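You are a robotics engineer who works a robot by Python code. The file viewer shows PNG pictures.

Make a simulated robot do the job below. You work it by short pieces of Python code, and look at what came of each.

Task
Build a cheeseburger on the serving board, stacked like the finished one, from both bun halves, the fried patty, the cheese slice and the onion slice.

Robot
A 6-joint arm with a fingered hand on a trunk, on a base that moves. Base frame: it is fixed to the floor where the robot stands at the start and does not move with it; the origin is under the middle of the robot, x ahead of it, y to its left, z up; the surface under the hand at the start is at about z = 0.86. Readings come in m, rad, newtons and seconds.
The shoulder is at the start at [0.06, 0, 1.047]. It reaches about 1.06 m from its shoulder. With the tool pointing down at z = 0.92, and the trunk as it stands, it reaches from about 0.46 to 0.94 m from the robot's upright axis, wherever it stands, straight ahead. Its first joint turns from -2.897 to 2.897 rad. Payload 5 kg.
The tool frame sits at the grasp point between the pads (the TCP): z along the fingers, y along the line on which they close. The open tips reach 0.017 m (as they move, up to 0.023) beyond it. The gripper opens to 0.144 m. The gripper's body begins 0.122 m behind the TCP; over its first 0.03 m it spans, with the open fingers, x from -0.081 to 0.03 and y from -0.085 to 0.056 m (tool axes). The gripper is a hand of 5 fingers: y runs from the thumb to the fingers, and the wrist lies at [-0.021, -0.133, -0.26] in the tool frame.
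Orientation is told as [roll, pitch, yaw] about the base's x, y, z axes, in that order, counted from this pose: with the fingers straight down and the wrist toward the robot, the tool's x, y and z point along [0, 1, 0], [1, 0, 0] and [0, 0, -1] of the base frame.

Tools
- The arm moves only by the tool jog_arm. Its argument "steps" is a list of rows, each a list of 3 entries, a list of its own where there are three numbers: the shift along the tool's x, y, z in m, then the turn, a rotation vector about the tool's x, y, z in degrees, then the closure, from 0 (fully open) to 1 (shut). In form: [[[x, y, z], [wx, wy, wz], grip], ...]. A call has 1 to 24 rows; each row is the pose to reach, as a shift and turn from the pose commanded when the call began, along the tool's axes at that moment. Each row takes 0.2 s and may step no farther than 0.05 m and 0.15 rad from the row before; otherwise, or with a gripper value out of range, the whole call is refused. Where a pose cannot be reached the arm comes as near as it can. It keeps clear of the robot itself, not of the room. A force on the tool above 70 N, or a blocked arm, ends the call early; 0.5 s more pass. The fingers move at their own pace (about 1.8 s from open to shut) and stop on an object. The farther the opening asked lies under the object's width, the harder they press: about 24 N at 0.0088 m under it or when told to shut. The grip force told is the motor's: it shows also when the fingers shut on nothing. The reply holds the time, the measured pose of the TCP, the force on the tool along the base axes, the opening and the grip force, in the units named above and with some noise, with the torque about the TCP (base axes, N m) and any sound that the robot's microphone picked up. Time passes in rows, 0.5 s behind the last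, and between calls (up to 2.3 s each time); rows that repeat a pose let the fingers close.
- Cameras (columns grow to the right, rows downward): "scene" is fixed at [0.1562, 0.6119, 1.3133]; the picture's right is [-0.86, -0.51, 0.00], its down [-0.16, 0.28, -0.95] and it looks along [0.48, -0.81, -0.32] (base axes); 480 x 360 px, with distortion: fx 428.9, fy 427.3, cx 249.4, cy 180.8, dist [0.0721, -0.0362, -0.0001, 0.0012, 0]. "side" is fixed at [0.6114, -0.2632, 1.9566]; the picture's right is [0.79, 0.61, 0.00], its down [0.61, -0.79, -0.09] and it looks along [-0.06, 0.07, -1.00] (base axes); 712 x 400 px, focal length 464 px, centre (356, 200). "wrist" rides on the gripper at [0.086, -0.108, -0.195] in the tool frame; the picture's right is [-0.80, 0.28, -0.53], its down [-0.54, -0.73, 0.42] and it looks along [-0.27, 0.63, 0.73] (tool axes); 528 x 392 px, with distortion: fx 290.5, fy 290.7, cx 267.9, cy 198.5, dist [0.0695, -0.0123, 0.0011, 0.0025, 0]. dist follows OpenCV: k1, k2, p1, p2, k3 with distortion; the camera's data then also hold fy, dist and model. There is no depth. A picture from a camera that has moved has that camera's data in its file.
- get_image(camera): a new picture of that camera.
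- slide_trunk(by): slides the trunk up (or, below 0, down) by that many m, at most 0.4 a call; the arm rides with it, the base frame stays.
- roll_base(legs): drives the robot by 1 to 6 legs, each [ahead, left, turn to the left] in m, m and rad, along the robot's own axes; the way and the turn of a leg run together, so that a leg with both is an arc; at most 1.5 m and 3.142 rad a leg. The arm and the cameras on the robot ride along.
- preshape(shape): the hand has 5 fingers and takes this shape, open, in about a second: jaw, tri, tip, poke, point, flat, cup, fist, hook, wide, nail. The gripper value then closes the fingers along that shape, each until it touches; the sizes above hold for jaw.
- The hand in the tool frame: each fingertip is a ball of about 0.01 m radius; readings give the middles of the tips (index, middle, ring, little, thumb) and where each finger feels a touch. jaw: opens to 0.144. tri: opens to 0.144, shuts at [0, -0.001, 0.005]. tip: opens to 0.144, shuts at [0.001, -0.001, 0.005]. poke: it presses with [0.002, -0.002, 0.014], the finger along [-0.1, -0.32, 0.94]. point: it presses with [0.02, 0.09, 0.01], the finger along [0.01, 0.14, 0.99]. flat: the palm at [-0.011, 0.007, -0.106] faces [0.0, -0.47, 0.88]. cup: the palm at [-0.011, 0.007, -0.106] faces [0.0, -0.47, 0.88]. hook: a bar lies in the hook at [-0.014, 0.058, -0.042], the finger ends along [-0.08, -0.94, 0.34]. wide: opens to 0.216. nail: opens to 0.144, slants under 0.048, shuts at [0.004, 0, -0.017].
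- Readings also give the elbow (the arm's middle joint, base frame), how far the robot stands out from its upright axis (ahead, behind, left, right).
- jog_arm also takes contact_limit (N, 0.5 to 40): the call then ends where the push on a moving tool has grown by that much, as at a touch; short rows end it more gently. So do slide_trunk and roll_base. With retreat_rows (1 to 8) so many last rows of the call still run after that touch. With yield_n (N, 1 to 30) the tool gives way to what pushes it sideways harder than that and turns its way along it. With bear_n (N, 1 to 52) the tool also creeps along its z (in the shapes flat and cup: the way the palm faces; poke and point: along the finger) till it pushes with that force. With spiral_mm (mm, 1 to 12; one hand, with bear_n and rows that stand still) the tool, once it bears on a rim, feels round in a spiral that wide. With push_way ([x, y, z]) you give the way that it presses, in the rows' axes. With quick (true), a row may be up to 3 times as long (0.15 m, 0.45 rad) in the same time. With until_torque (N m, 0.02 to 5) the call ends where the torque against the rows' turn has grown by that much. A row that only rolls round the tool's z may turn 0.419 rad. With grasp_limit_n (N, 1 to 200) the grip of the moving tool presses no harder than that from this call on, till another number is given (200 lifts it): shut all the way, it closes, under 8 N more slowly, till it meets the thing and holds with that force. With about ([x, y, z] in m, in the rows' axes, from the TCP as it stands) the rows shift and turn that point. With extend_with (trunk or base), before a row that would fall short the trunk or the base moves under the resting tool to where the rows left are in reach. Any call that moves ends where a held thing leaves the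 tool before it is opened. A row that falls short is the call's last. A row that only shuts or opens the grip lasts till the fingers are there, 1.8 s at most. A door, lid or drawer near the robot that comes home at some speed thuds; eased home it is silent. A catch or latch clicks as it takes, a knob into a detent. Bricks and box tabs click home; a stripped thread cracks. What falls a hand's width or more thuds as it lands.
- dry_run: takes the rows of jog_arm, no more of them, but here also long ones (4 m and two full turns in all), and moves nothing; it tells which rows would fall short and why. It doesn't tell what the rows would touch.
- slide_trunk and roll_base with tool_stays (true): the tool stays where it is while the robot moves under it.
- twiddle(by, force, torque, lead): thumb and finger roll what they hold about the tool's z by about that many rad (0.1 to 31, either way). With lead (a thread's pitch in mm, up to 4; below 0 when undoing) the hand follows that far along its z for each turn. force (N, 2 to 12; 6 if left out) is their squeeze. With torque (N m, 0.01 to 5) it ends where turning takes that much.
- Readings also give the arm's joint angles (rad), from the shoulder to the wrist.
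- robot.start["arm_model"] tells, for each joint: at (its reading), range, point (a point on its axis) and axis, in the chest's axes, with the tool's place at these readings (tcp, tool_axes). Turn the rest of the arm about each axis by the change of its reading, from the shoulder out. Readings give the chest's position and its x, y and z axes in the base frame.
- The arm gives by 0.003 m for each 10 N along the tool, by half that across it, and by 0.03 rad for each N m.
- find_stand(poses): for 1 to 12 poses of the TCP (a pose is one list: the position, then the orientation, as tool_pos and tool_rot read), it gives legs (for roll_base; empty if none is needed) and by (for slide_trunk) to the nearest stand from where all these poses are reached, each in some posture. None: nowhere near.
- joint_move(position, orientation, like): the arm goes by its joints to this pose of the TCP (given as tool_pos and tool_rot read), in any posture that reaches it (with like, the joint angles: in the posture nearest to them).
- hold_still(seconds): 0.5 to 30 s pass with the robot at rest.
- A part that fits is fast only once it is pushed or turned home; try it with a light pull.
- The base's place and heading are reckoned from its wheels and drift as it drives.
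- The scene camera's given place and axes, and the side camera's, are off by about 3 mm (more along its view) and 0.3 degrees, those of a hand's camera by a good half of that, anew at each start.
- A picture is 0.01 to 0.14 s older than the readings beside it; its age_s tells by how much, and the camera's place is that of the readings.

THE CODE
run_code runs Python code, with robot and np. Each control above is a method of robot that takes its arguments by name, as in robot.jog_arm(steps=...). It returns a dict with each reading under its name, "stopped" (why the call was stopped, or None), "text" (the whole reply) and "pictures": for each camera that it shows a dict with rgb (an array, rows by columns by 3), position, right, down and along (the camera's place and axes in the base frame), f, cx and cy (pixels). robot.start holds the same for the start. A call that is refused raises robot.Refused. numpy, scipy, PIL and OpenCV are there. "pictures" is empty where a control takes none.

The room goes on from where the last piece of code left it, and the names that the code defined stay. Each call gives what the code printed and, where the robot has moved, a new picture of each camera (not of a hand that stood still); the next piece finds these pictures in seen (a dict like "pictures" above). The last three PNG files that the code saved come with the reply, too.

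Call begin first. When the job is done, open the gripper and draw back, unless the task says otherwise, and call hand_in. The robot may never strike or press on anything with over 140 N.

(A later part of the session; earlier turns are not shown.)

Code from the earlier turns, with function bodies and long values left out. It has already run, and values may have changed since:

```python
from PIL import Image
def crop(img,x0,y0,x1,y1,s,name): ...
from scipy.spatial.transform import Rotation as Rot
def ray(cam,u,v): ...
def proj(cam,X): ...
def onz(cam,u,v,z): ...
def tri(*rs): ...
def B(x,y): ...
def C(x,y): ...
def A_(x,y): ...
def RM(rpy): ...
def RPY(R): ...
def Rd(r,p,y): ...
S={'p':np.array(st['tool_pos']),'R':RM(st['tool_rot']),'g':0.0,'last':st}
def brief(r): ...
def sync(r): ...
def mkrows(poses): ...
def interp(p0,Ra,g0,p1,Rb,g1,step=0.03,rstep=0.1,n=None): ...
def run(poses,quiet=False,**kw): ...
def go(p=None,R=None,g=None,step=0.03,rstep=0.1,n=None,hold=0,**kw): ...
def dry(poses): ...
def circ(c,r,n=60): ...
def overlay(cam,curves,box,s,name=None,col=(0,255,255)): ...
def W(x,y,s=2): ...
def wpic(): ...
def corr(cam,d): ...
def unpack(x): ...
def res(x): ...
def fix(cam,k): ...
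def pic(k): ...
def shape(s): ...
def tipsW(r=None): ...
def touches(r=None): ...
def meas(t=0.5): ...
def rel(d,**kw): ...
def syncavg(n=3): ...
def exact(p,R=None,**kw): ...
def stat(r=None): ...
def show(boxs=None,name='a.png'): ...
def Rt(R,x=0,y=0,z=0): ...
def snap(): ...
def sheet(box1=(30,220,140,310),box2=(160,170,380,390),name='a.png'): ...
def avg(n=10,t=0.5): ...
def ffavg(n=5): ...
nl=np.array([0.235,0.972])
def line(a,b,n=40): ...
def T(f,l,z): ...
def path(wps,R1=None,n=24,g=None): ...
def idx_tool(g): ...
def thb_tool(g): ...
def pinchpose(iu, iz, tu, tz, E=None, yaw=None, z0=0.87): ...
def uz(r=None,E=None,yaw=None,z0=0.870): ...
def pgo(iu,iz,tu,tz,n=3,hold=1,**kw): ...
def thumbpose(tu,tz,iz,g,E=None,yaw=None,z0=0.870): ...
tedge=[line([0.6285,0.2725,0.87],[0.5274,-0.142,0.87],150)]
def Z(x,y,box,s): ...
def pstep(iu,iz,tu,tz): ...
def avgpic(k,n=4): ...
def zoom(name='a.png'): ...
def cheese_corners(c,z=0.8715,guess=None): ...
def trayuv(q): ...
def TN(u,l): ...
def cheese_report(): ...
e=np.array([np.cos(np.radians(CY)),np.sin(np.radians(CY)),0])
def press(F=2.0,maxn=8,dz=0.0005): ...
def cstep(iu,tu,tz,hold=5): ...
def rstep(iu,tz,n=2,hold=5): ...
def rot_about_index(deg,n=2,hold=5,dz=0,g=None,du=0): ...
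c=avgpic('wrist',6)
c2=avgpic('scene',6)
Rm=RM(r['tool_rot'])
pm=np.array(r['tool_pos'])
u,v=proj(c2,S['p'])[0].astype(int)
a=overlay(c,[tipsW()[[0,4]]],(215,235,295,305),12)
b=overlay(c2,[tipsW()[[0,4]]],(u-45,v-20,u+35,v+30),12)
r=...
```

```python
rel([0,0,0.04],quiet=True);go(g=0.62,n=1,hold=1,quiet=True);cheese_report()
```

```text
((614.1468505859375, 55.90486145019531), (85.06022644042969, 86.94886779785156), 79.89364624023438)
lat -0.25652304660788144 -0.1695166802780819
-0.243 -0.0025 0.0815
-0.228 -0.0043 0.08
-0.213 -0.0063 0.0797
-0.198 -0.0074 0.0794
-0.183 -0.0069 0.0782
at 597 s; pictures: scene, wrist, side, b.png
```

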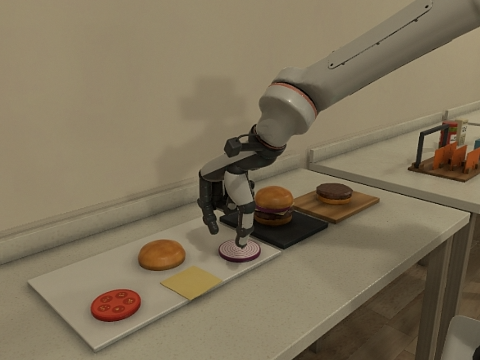

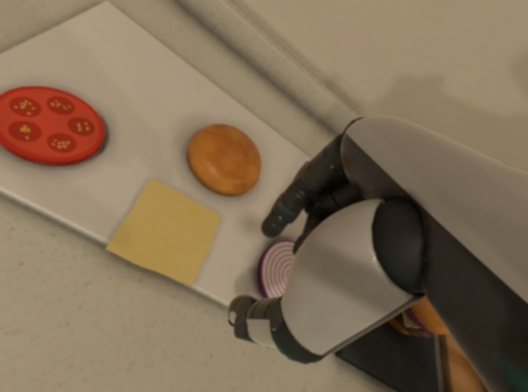

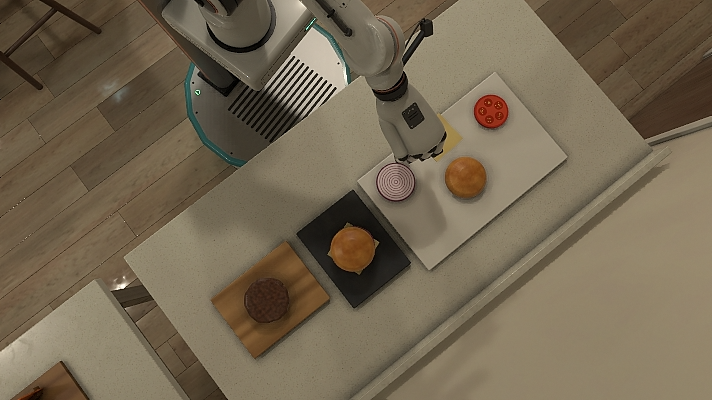

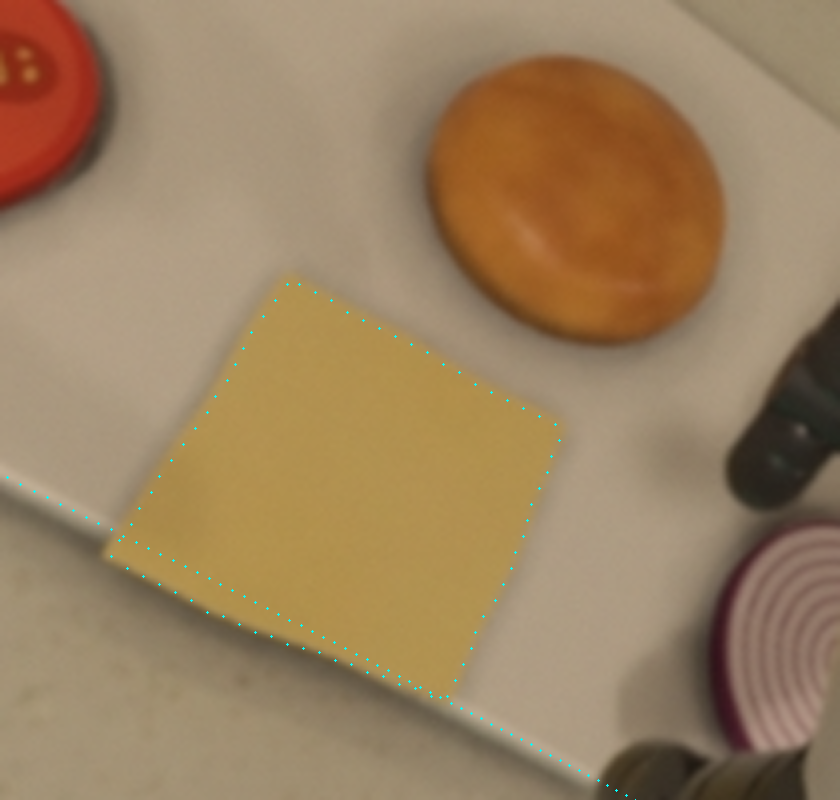

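```python
CE=TN(-0.0065,-0.2115);CY=-11.5
e=np.array([np.cos(np.radians(CY)),np.sin(np.radians(CY)),0])
p,R,g=pinchpose(50,12.5,-12,5.3)
go(p+[0,0,0.04],R,g=g,quiet=True)
exact(p+[0,0,0.004],R,step=0.015);print(uz())
go(p+[0,0,0.001],n=3,hold=5,quiet=True)
d=press(2.2);IZ=12.5+1+d;print(IZ)
zoom()
```

```text
t 600.9 pos [0.589, 0.0655, 0.8877] rpy [  0.2  -8.2 -11.2] F [0.2, 0.0, 0.4] w 0.0417 ff 0.1 stop None
[[48.3, 0.4, 16.8], [-14.8, 0.7, 9.5]]
   press -0.5 [0.08, 0.36, 0.67] [[48.0, 0.2, 11.9], [-14.3, 0.6, 6.1]] []
   press -1.0 [0.34, 0.39, 1.57] [[48.1, 0.5, 11.8], [-14.1, 0.9, 5.9]] []
   press -1.5 [-0.02, -0.28, 1.81] [[47.6, 0.3, 11.8], [-14.6, 0.7, 5.9]] []
   press -2.0 [-0.84, -0.94, 3.6] [[48.0, 0.5, 11.7], [-14.2, 1.1, 5.7]] []
   press -1.5 [-0.37, 0.34, 0.62] [[45.6, 0.5, 10.5], [-16.6, 1.0, 4.6]] []
   press -2.0 [0.28, 1.31, 2.85] [[45.5, 1.0, 10.5], [-16.7, 1.4, 4.4]] []
11.5
at 610 s; pictures: scene, wrist, side, a.png
```

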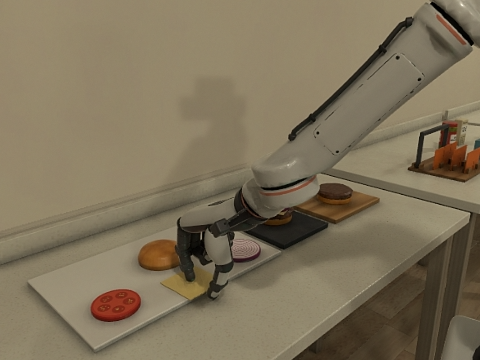

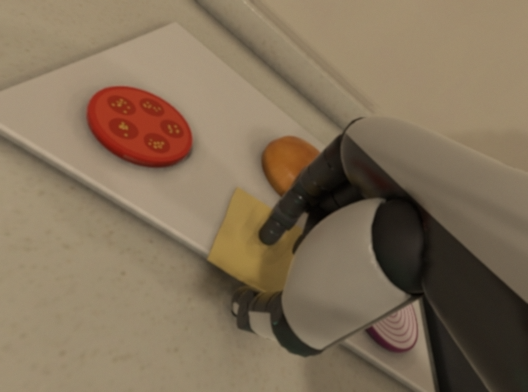

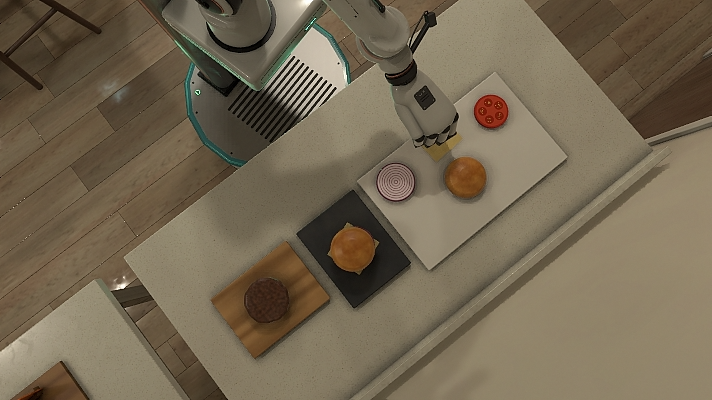

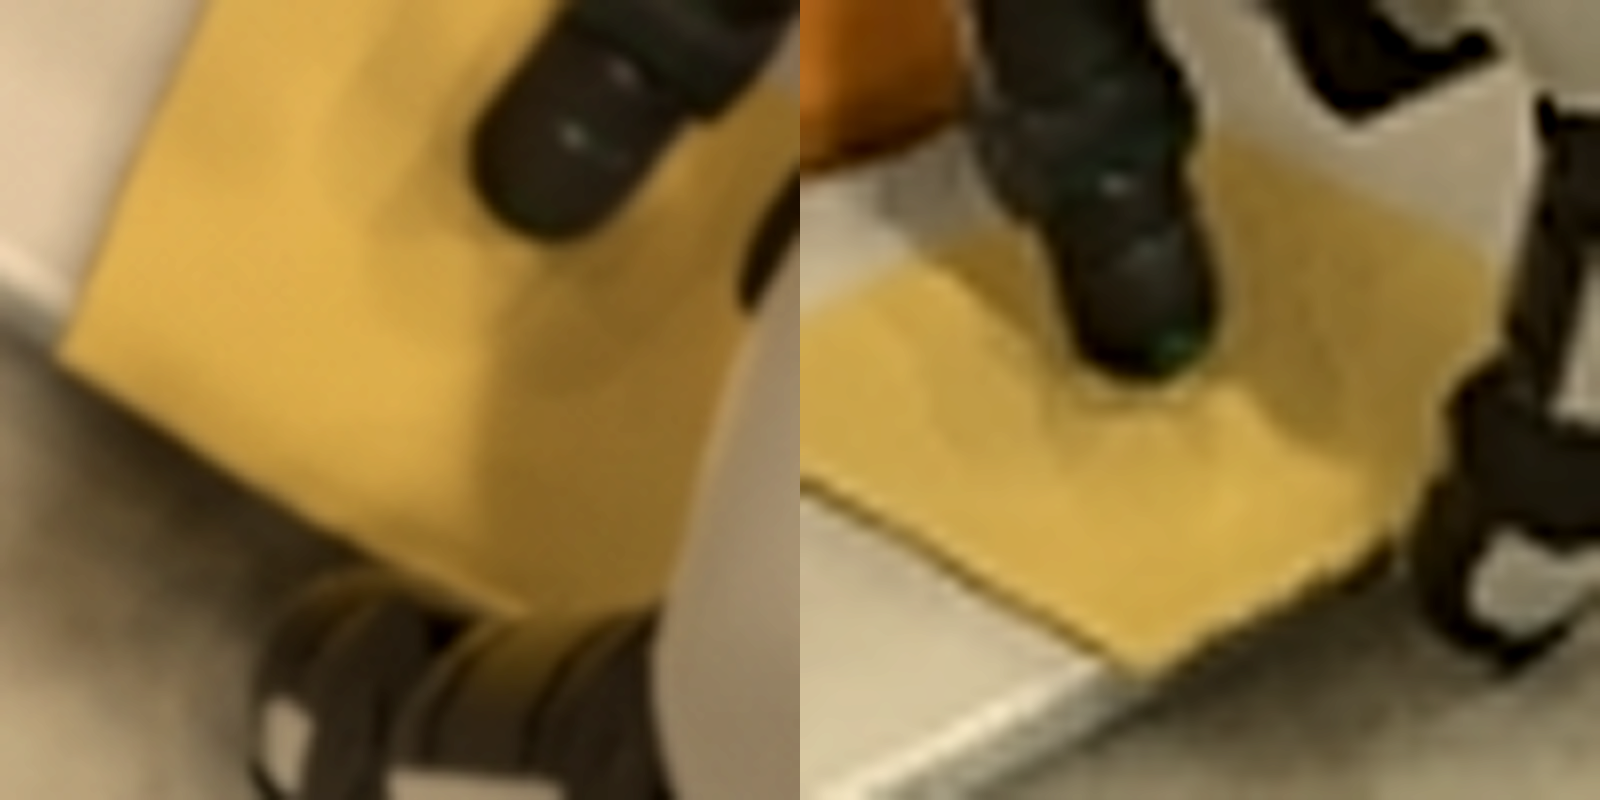

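```python
def zoom2():
    c=avgpic('wrist',2);c2=avgpic('scene',2)
    a=overlay(c,[],(195,205,315,325),4);b=overlay(c2,[],(165,252,229,316),7.5)
    return np.clip((np.vstack([a,b]).astype(float)-20)*1.6,0,255).astype(np.uint8)
def close(mm,dz=0.0,du=0,**kw):
    g=min(1,S['g']+mm/144)
    r=go(S['p']+[0,0,dz]+e*du,g=g,n=1,hold=5,quiet=True,**kw);print(round(g,3),uz(),r['gripper_width'],r['finger_force'],touches());return r
IM=[zoom2()]
for k in range(2):
    close(4,dz=0.0002,grasp_limit_n=1);IM.append(zoom2())
Image.fromarray(np.hstack(IM)).save('a.png')
```

```text
0.746 [[44.6, 1.6, 11.5], [-13.7, -0.1, 4.6]] 0.0368 0.1 ['mean force: [1.09, 0.22, 3.3]']
!! stopped/err stopped in row 5: the held thing left the tool; the commanded pose is now the measured one 0.0027
0.773 [[42.2, 1.4, 11.9], [-11.0, 0.5, 5.8]] 0.0339 1.2 ['mean force: [1.03, -0.47, 3.65]']
at 613 s; pictures: scene, wrist, side, a.png
```

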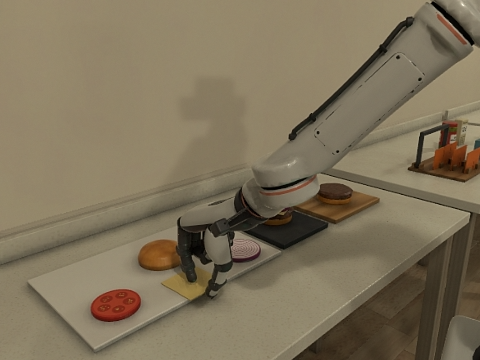

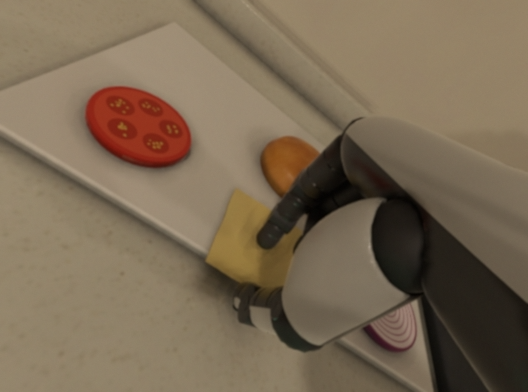

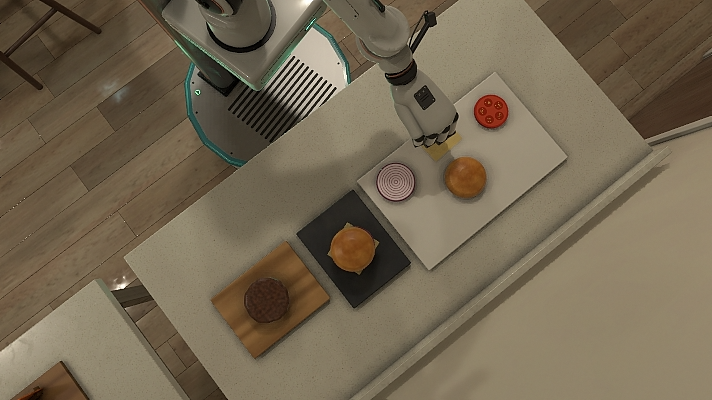

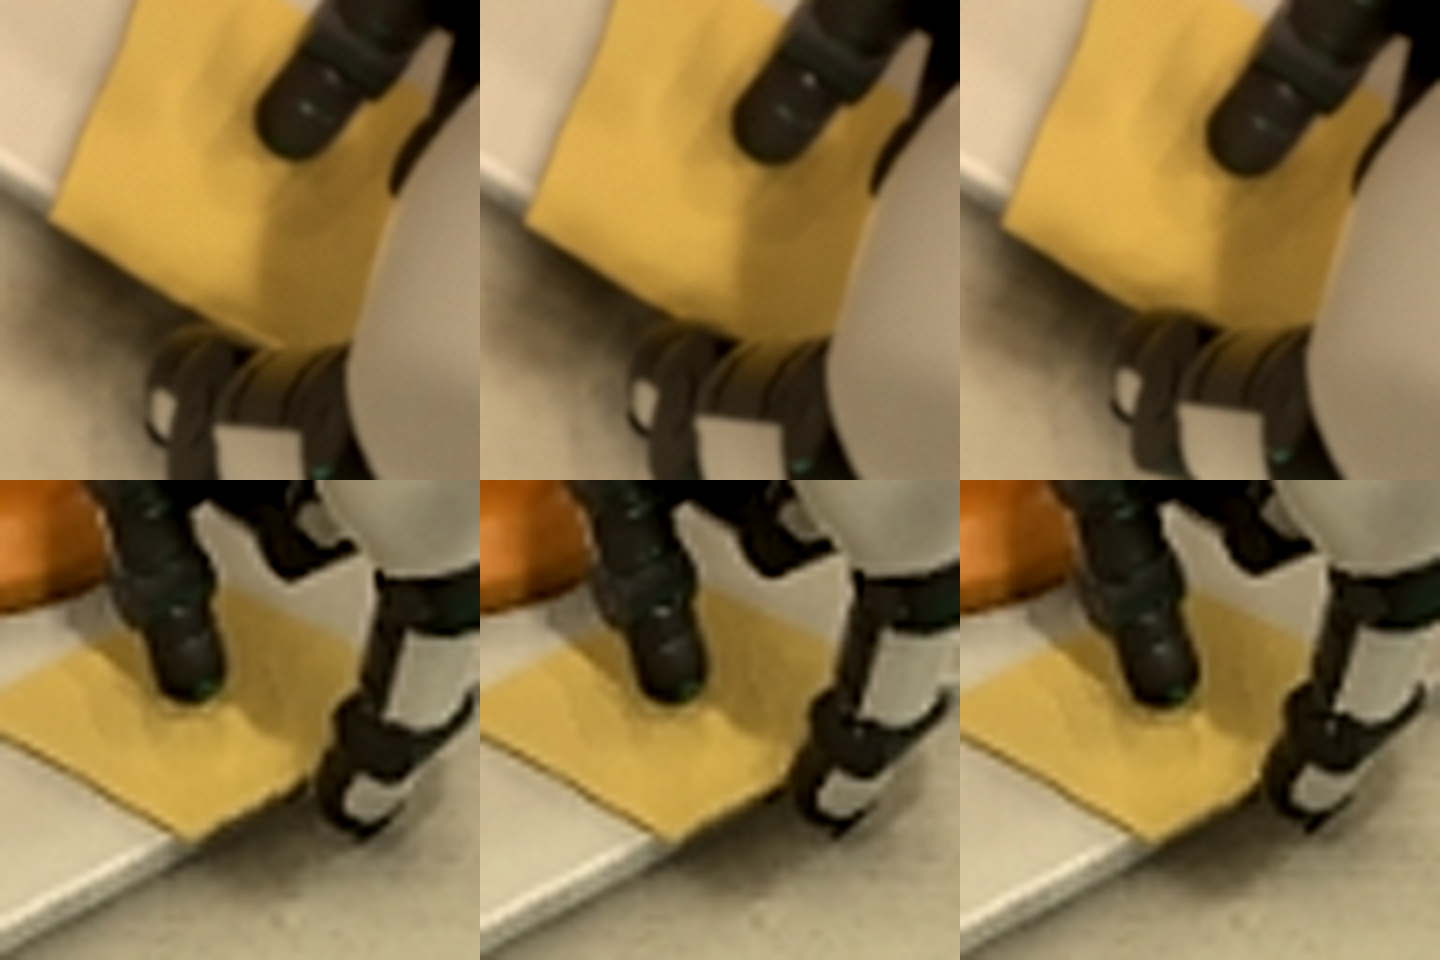

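```python
meas(1);stat();print(uz());zoom()
```

```text
w 0.0325 ff 0.4 ['mean force: [-0.05, -0.08, 0.19]'] [[0.7, 25.2, 6.0], [-12.1, -4.8, -70.1], [0.0, -28.4, 4.2]]
[[42.4, 1.4, 12.0], [-10.8, 0.5, 5.9]]
at 614 s; pictures: scene, wrist, side, a.png
```

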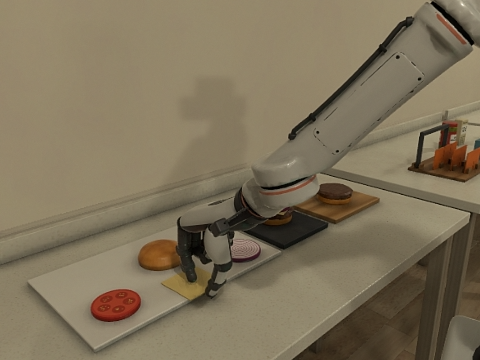

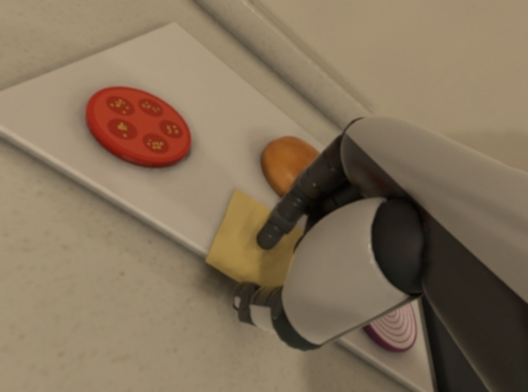

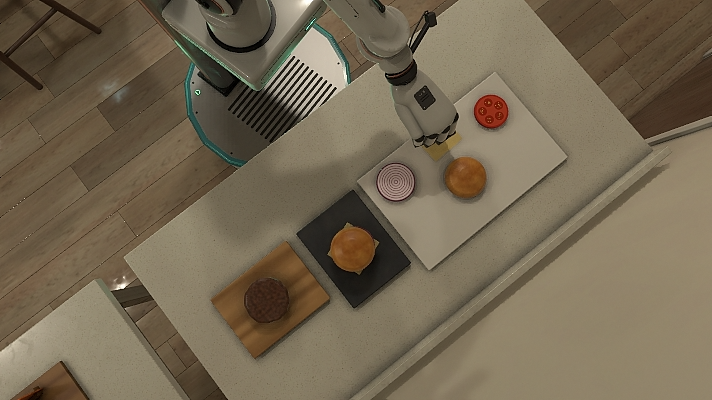

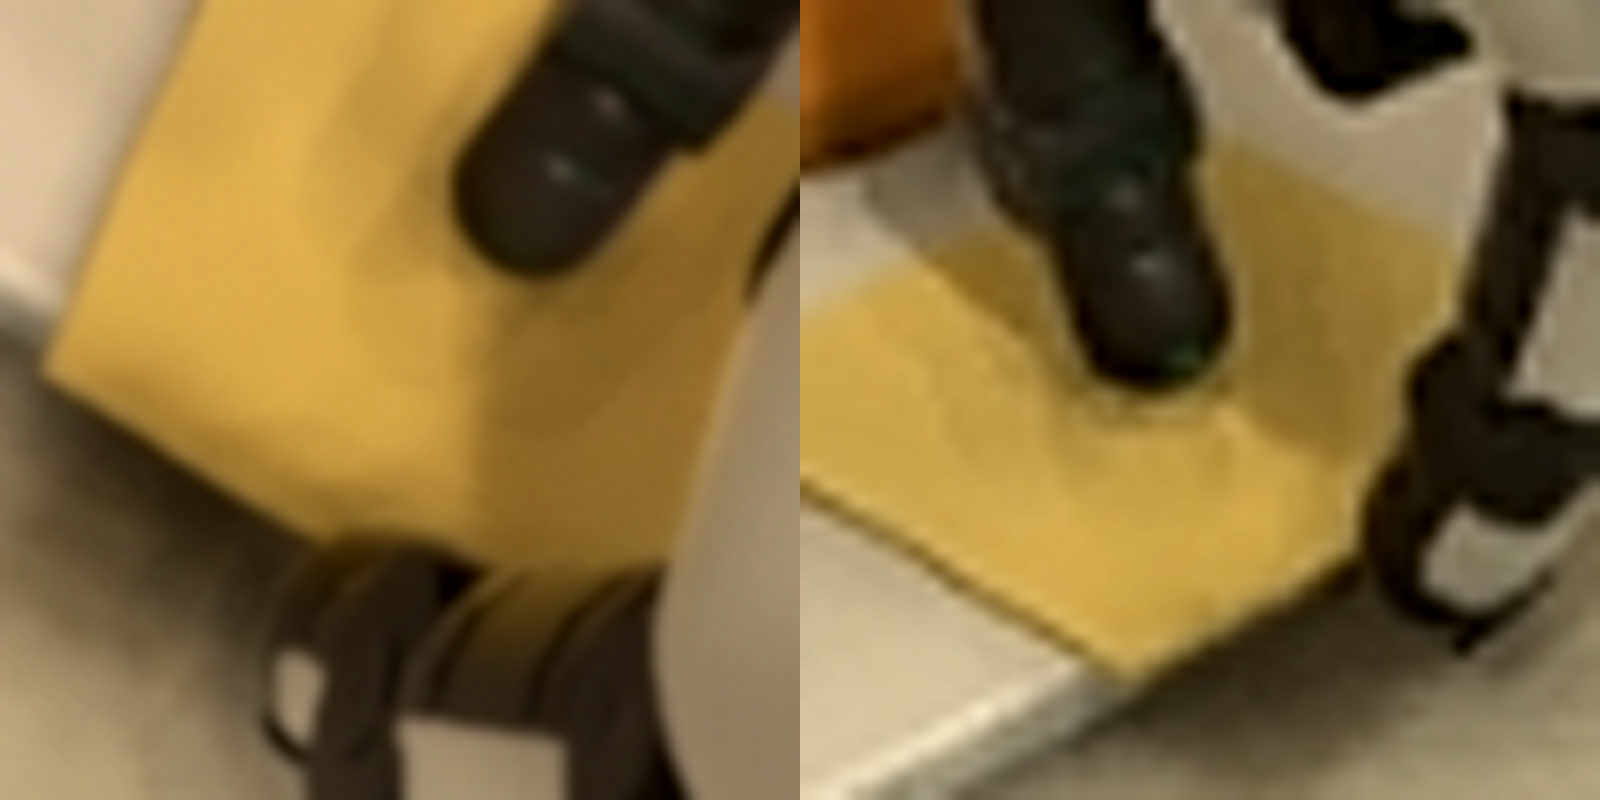

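```python
rel([0,0,0.003],quiet=True);go(g=0.68,n=1,hold=1,quiet=True);rel([0,0,0.04],quiet=True);cheese_report()
for yaw in (168,-192,135):
    print(yaw);dry([([0.60,0.05,1.0],Rd(0,0,yaw/2)),([0.58,0.06,0.98],Rt(Rd(0,0,yaw),x=8)),([0.58,0.06,0.885],Rt(Rd(0,0,yaw),x=10))])
```

```text
!! stopped/err stopped in row 1: the held thing left the tool; the commanded pose is now the measured one 0.0014
((614.799072265625, 56.65803527832031), (85.04923248291016, 87.11763000488281), 79.36710357666016)
lat -0.25546572787164384 -0.169140527018638
-0.2423 -0.0035 0.0812
-0.2273 -0.0041 0.0803
-0.2123 -0.0059 0.0803
-0.1973 -0.0068 0.0798
-0.1823 -0.0061 0.0788
168
every row is in reach
fingertips at the last pose, as now bent (base frame): [[0.548, 0.067, 0.875], [0.575, 0.073, 0.952], [0.582, 0.095, 0.964], [0.586, 0.111, 0.974], [0.612, 0.053, 0.888]]
-192
every row is in reach
fingertips at the last pose, as now bent (base frame): [[0.548, 0.067, 0.875], [0.575, 0.073, 0.952], [0.582, 0.095, 0.964], [0.586, 0.111, 0.974], [0.612, 0.053, 0.888]]
135
every row is in reach
fingertips at the last pose, as now bent (base frame): [[0.556, 0.082, 0.875], [0.582, 0.073, 0.952], [0.601, 0.087, 0.964], [0.612, 0.098, 0.974], [0.603, 0.036, 0.888]]
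at 619 s; pictures: scene, wrist, side, b.png
```

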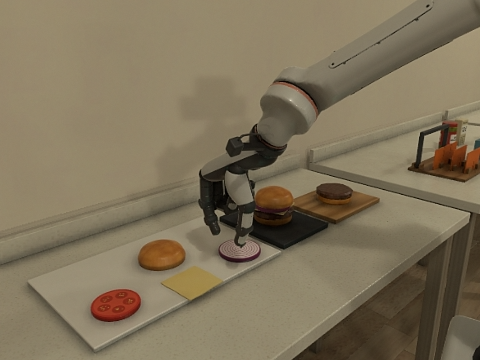

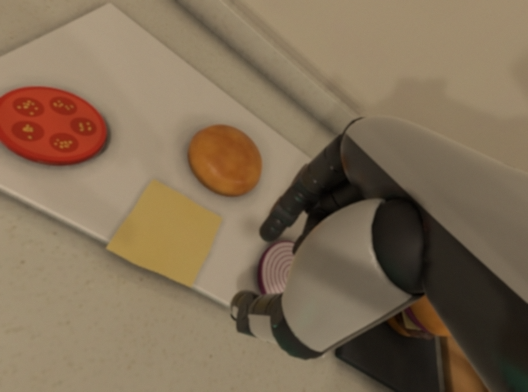

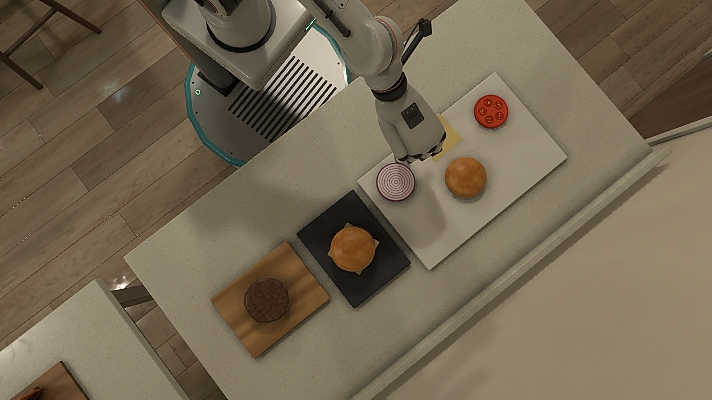

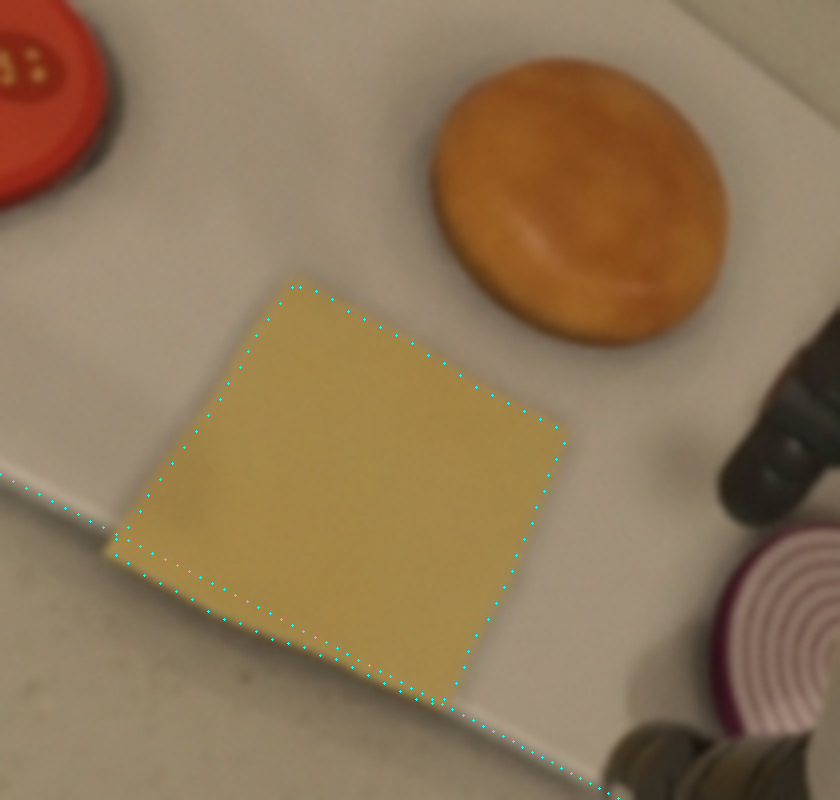

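```python
go([0.585,0.06,1.0],Rd(0,0,0),quiet=True)
for yaw in (60,115,165):
    r=go([0.585,0.06,1.0],Rd(0,0,yaw),rstep=0.08);print(r['joint angles'],r['elbow'])
    if r['stopped']: break
print([l for l in r['text'].split('\n') if 'allow' in l])
```

```text
t 623.0 pos [0.5825, 0.0602, 0.9998] rpy [-0.1  0.2 60.2] F [-0.3, -0.1, 0.6] w 0.0458 ff 0.0 stop None
[0.138, 0.14, 0.0, 1.847, 0.389, 1.19, -1.864] [0.1476, -0.0104, 1.391]
t 625.9 pos [0.5831, 0.0602, 0.9996] rpy [  0.1   0.1 115. ] F [-1.2, -0.4, -0.3] w 0.0458 ff 0.1 stop None
[0.087, 0.473, 0.0, 1.393, -0.105, 1.984, -2.817] [0.2526, -0.0164, 1.3431]
t 627.0 pos [0.5829, 0.0612, 1.0] rpy [  0.1   0.6 125.7] F [0.0, 0.2, -0.1] w 0.0458 ff 0.0 stop None
[0.052, 0.524, 0.0, 1.316, -0.244, 2.122, -3.009] [0.2725, -0.0099, 1.3324]
["joints allow a turn about the tool's z of: [1.92, 0.0]"]
at 627 s; pictures: scene, wrist, side
```

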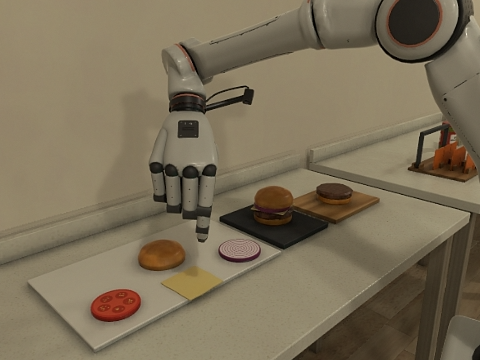

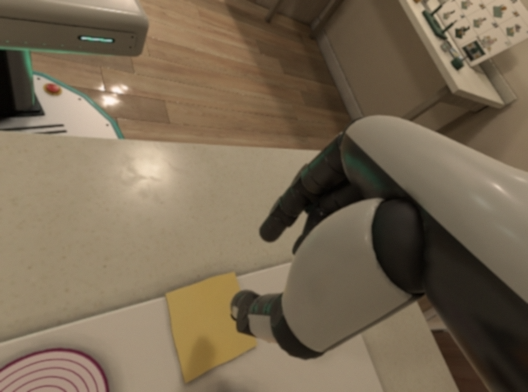

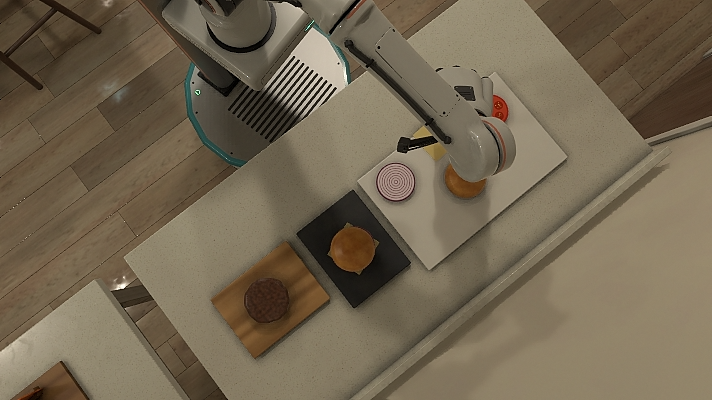

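```python
print(S['last']['text'])
def run(poses,quiet=False,**kw):
    r=None
    for i in range(0,len(poses),24):
        ch=poses[i:i+24]
        r=robot.jog_arm(steps=mkrows(ch),**kw)
        S['last']=r;S['g']=ch[-1][2]
        err=np.linalg.norm(np.array(r['tool_pos'])-ch[-1][0]);rerr=np.linalg.norm(Rot.from_matrix(RM(r['tool_rot']).T@ch[-1][1]).as_rotvec())
        bad=r['stopped'] or err>0.006 or rerr>0.04
        if bad or 'bear_n' in kw or 'yield_n' in kw:
            sync(r)
            if bad:
                print('!! stopped/err',r['stopped'],round(err,4),round(rerr,3));break
        else:
            S['p'],S['R']=ch[-1][0].copy(),ch[-1][1].copy()
    if not quiet: brief(r)
    return r
syncavg(1)
r=go([0.585,0.06,1.0],Rd(0,0,110),rstep=0.08);print(r['joint angles'])
```

```text
time_s: 627.0
tool_pos: [0.5829, 0.0612, 1.0]
tool_rot: [0.002, 0.011, 2.194]
contact_force: [0.0, 0.2, -0.1]
torque: [-0.02, 0.02, 0.03]
gripper_width: 0.0458
finger_force: 0.0
shape: tip
fingertips: [[0.0, 0.0335, 0.0052], [-0.0119, -0.0052, -0.0678], [-0.0341, -0.0097, -0.0781], [-0.0506, -0.0122, -0.0881], [0.0008, -0.0343, 0.0041]]
joint angles: [0.052, 0.524, 0.0, 1.316, -0.244, 2.122, -3.009]
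elbow: [0.2725, -0.0099, 1.3324]
out of reach, approached as far as the arm can: row 3 (row 3: joint 6 at its end (1 is at the shoulder); short by 0.002 m and 0.052 rad)
joints allow a turn about the tool's z of: [1.92, 0.0]
trunk travel left (down, up): [-0.456, 0.134]
robot x, y, heading: [-0.0024, 0.0011, 0.004]
stands out: [0.747, 0.319, 0.319, 0.319]
chest position: [0.001, 0.0017, 1.0461]
chest axes: [[1.0, 0.0, -0.0013], [0.0, 1.0, -0.0004], [0.0013, 0.0004, 1.0]]
t 628.7 pos [0.5859, 0.0603, 0.9991] rpy [  0.3   0.1 109.9] F [-0.5, 0.1, 0.2] w 0.0458 ff 0.1 stop None
[0.096, 0.456, 0.0, 1.422, -0.051, 1.923, -2.724]
at 629 s; pictures: scene, wrist, side
```

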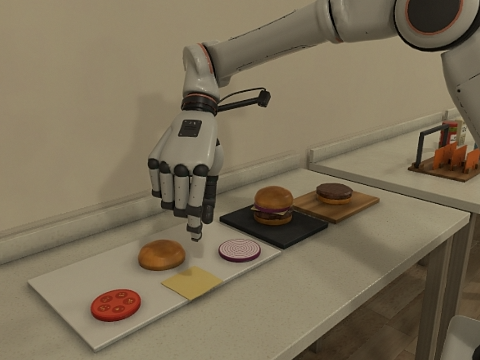

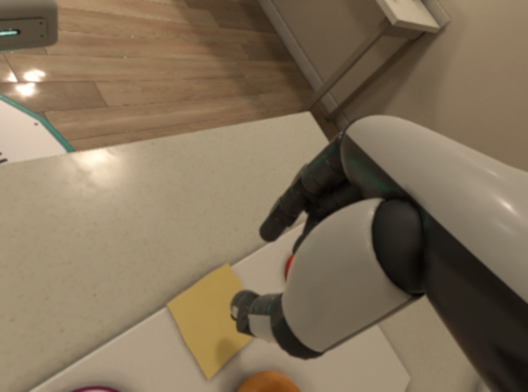

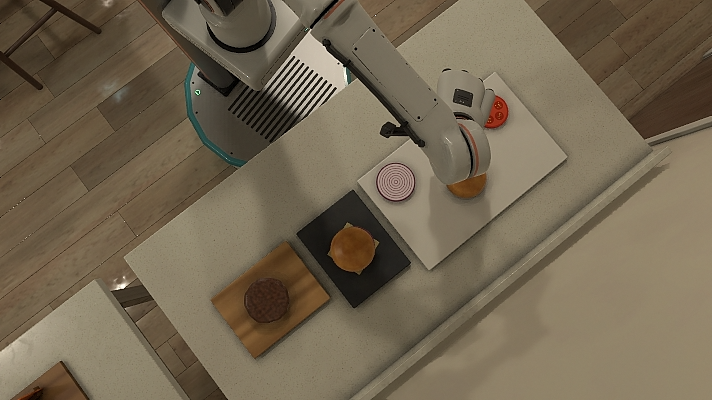

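```python
P0=[0.585,0.06,1.0]
for yaw in (50,-10,-70,-130,-191):
    d=robot.dry_run(steps=mkrows([(np.array(P0),Rd(0,0,yaw),0)]))
    if 'every row' not in d['text']: print(yaw,d['text']);break
    r=go(P0,Rd(0,0,yaw),rstep=0.08);print(r['joint angles'],r['elbow'])
    if r['stopped']: break
print([l for l in r['text'].split('\n') if 'allow' in l])
dry([([0.58,0.06,0.95],Rt(Rd(0,0,-191),x=8)),([0.58,0.06,0.885],Rt(Rd(0,0,-191),x=14)),([0.59,0.06,0.89],Rt(Rd(0,0,-191),x=-15))])
```

```text
t 631.9 pos [0.5861, 0.0602, 0.9995] rpy [ 0.4  0.1 50. ] F [0.6, -0.5, -0.2] w 0.0458 ff 0.1 stop None
[0.122, 0.091, 0.0, 1.908, 0.424, 1.047, -1.658] [0.1307, -0.0093, 1.3962]
t 635.2 pos [0.5867, 0.0598, 1.0002] rpy [  0.1  -0.2 -10.1] F [-0.2, 0.2, 0.5] w 0.0458 ff 0.1 stop None
[-0.157, -0.091, 0.0, 2.108, -0.553, 0.62, 0.456] [0.0686, -0.0018, 1.4022]
t 638.4 pos [0.5851, 0.0604, 1.0009] rpy [  0.2   0.  -70.3] F [0.1, 0.1, -0.8] w 0.0458 ff 0.1 stop None
[-0.37, 0.175, 0.0, 1.805, -1.119, 1.497, 1.412] [0.1519, 0.0344, 1.3889]
t 641.7 pos [0.5864, 0.062, 1.0007] rpy [  -0.2    0.1 -130.2] F [0.5, -0.2, -0.1] w 0.0458 ff 0.0 stop None
[-0.286, 0.534, 0.0, 1.3, -1.223, 2.347, 1.681] [0.2647, 0.0596, 1.3316]
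t 644.9 pos [0.5854, 0.0613, 0.9994] rpy [  0.    0.  169.1] F [0.2, 0.3, 0.4] w 0.0458 ff 0.1 stop None
[-0.086, 0.672, 0.0, 1.089, -0.944, 2.67, 2.318] [0.309, 0.0202, 1.2985]
["joints allow a turn about the tool's z of: [0.524, -3.316]"]
would fall short: row 3 (row 3: joint 5 at its end (1 is at the shoulder); short by 0.002 m and 0.052 rad; the last pose is in reach with the trunk moved by 0.05 m; with extend_with the robot looks for a place from which the rows are in reach)
fingertips at the last pose, as now bent (base frame): [[0.558, 0.067, 0.894], [0.614, 0.068, 0.953], [0.626, 0.089, 0.963], [0.634, 0.104, 0.972], [0.622, 0.055, 0.877]]
at 645 s; pictures: scene, wrist, side
```

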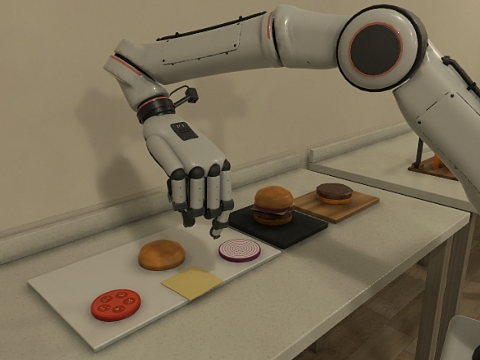

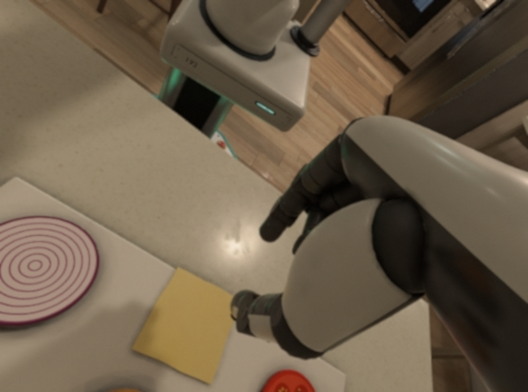

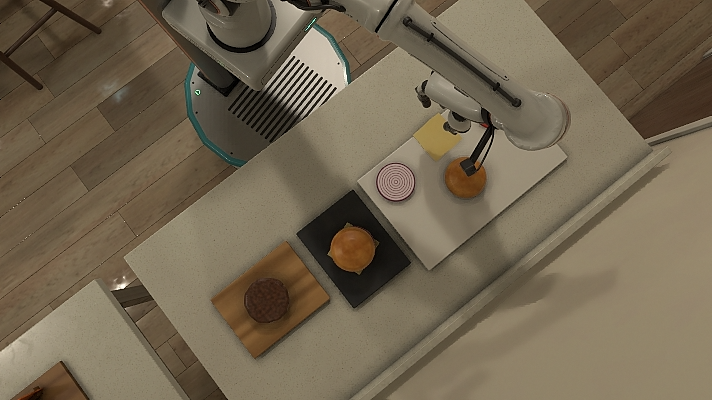

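```python
r=robot.slide_trunk(by=0.10);sync(r);brief(r);syncavg(2)
CE=TN(-0.006,-0.2115);CY=-11.5
e=np.array([np.cos(np.radians(CY)),np.sin(np.radians(CY)),0])
def rpose(iu,iz,tu,tz,z0=0.870):
    sep=np.hypot(iu-tu,iz-tz)/1000;g=1-(sep-0.0218)/0.144
    th=np.degrees(np.arctan2(iz-tz,tu-iu)+np.arctan2(0.002,sep))
    R=Rt(Rd(0,0,CY+180),x=-th)
    I=np.array([*(CE+e[:2]*iu/1000),z0+iz/1000])
    return I-R@idx_tool(g),R,min(g,1)
p,R,g=rpose(-14,1.5,36,14.5);print(p,np.degrees(RPY(R)),g)
dry([(p+[0,0,0.05],R),(p,R),(p+[0,0,0.01],Rt(Rd(0,0,CY+180),x=-18))])
go(p+[0,0,0.06],R,g=g)
exact(p+[0,0,0.018],R,step=0.015);print(uz(),S['last']['joint angles'])
c=pic('wrist');c2=pic('scene')
Pw,rect=cheese_corners(c);tu_=trayuv(Pw);print(tu_.min(0),tu_.max(0))
overlay(c,tedge+[line([*(CE-0.04*nl),0.872],[*(CE+0.04*nl),0.872],20)],(170,170,350,350),5,'a.png');overlay(c2,[],(150,235,260,320),9,'b.png');
```

```text
t 646.6 pos [0.5857, 0.0615, 1.0996] rpy [ -0.1   0.  169.3] F [0.3, -0.6, 0.6] w 0.0458 ff 0.1 stop None
[0.5825 0.0669 0.8826] [  0.      12.3572 168.5   ] 0.7926224624141809
every row is in reach
fingertips at the last pose, as now bent (base frame): [[0.55, 0.073, 0.898], [0.609, 0.073, 0.955], [0.622, 0.094, 0.964], [0.63, 0.108, 0.973], [0.612, 0.06, 0.878]]
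t 649.3 pos [0.5814, 0.067, 0.9424] rpy [  0.1  12.3 168.2] F [-1.3, 0.0, 0.3] w 0.0332 ff 1.1 stop None
t 652.5 pos [0.5819, 0.0675, 0.9011] rpy [  0.5  12.5 168.4] F [0.1, -0.1, -0.6] w 0.0296 ff 0.0 stop None
[[-14.8, 0.4, 20.3], [35.3, -0.4, 33.5]] [-0.124, 0.67, 0.0, 1.543, -0.342, 1.597, 2.939]
[-0.0047 -0.2536] [ 0.0831 -0.1661]
at 653 s; pictures: scene, wrist, side, a.png, b.png
```

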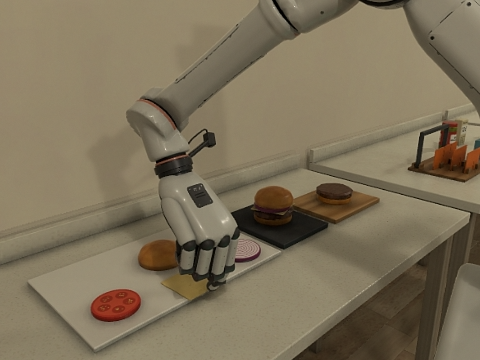

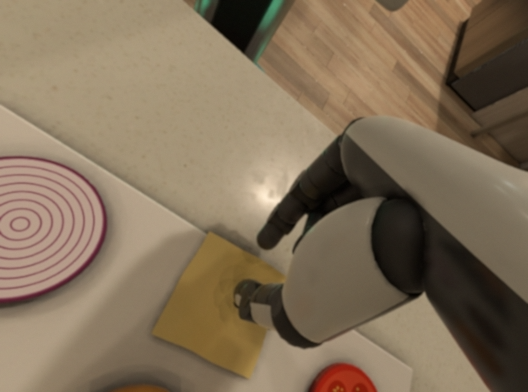

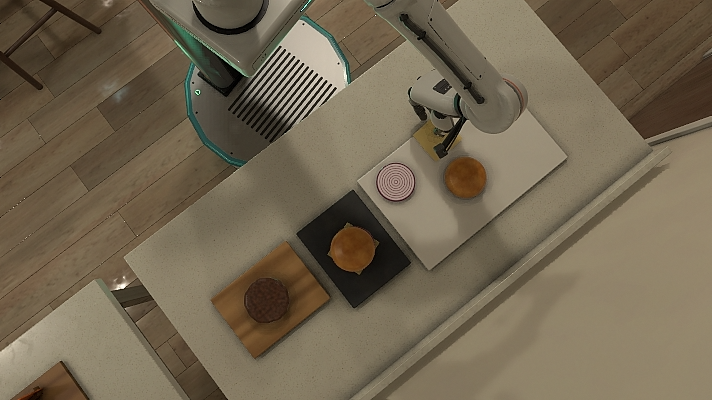

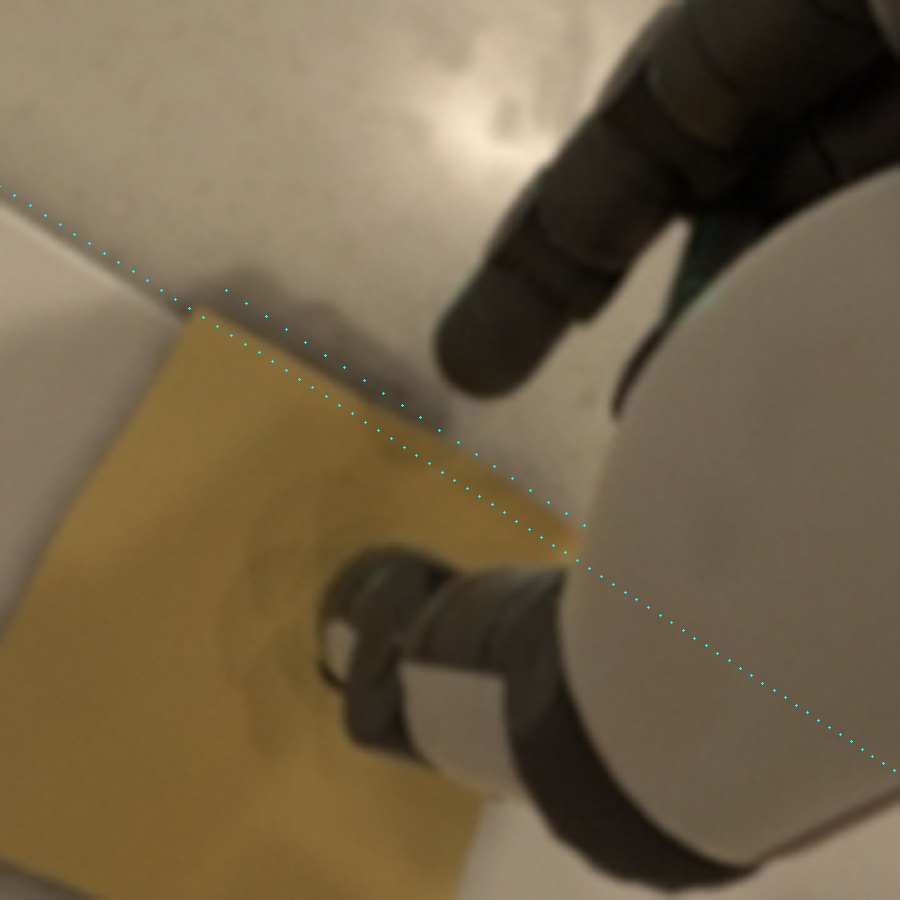

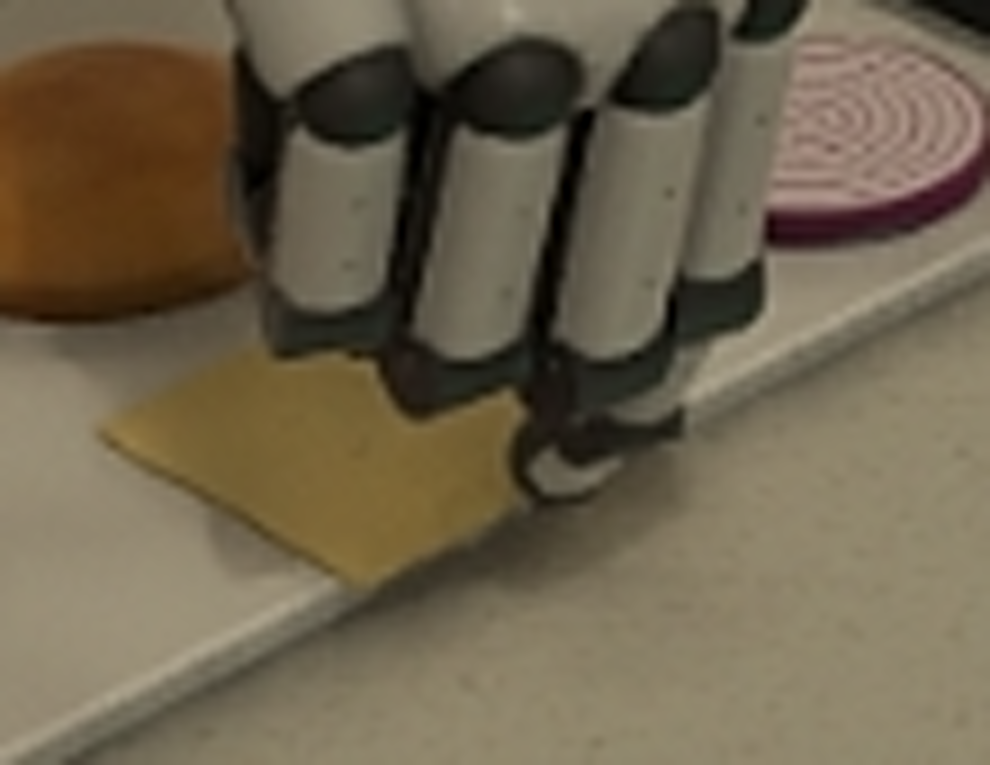

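```python
def zoom(name='a.png'):
    c=avgpic('wrist',3);c2=avgpic('scene',3)
    a=overlay(c,[],(190,205,310,325),6);b=overlay(c2,[],(165,256,225,316),12)
    im=np.hstack([np.clip((a.astype(float)-10)*2.0,0,255),np.clip((b.astype(float)-20)*1.6,0,255)]).astype(np.uint8)
    if name: Image.fromarray(im).save(name)
    return im
go(p+[0,0,0.004],step=0.003,contact_limit=3,quiet=True);meas();print(uz(),touches())
d=press(2.5,maxn=14);print(d,S['last']['torque'],S['last']['joint angles'])
zoom();
```

```text
[[-14.4, 0.7, 6.1], [35.8, -0.1, 19.3]] ['mean force: [0.11, 0.05, -0.04]']
   press -0.5 [0.01, -0.02, -0.27] [[-16.0, 1.0, 5.4], [34.2, 0.3, 18.6]] []
   press -1.0 [0.01, 0.36, -0.14] [[-16.0, 1.0, 5.4], [34.2, 0.3, 18.6]] []
   press -1.5 [-0.12, 0.22, -0.11] [[-14.9, -0.5, 4.3], [35.2, -1.3, 17.5]] []
   press -2.0 [-0.11, 0.09, 0.26] [[-14.6, -0.0, 3.4], [35.5, -0.8, 16.6]] []
   press -2.5 [-0.23, 0.12, -0.02] [[-14.6, -0.0, 3.4], [35.5, -0.8, 16.6]] []
   press -3.0 [-0.49, -0.24, 0.57] [[-14.4, 0.9, 2.5], [35.7, 0.1, 15.5]] ['touch: [[0.0044, 0.028, 0.018], -, -, -, -]']
   press -3.5 [-0.06, -0.1, 0.47] [[-13.2, 1.4, 2.6], [35.8, 0.1, 15.2]] []
   press -4.0 [0.22, 0.71, 2.07] [[-13.8, 0.4, 2.5], [35.2, -1.0, 15.0]] ['touch: [[0.0039, 0.0265, 0.0182], -, -, -, -]']
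   press -4.5 [0.57, -0.35, 3.18] [[-12.6, 0.1, 2.2], [35.6, -1.0, 15.3]] ['touch: [[0.0041, 0.0274, 0.0181], -, -, -, -]']
-4.500000000000001 [-0.04, 0.11, 0.02] [-0.124, 0.696, 0.0, 1.548, -0.326, 1.56, 2.95]
at 667 s; pictures: scene, wrist, side, a.png
```

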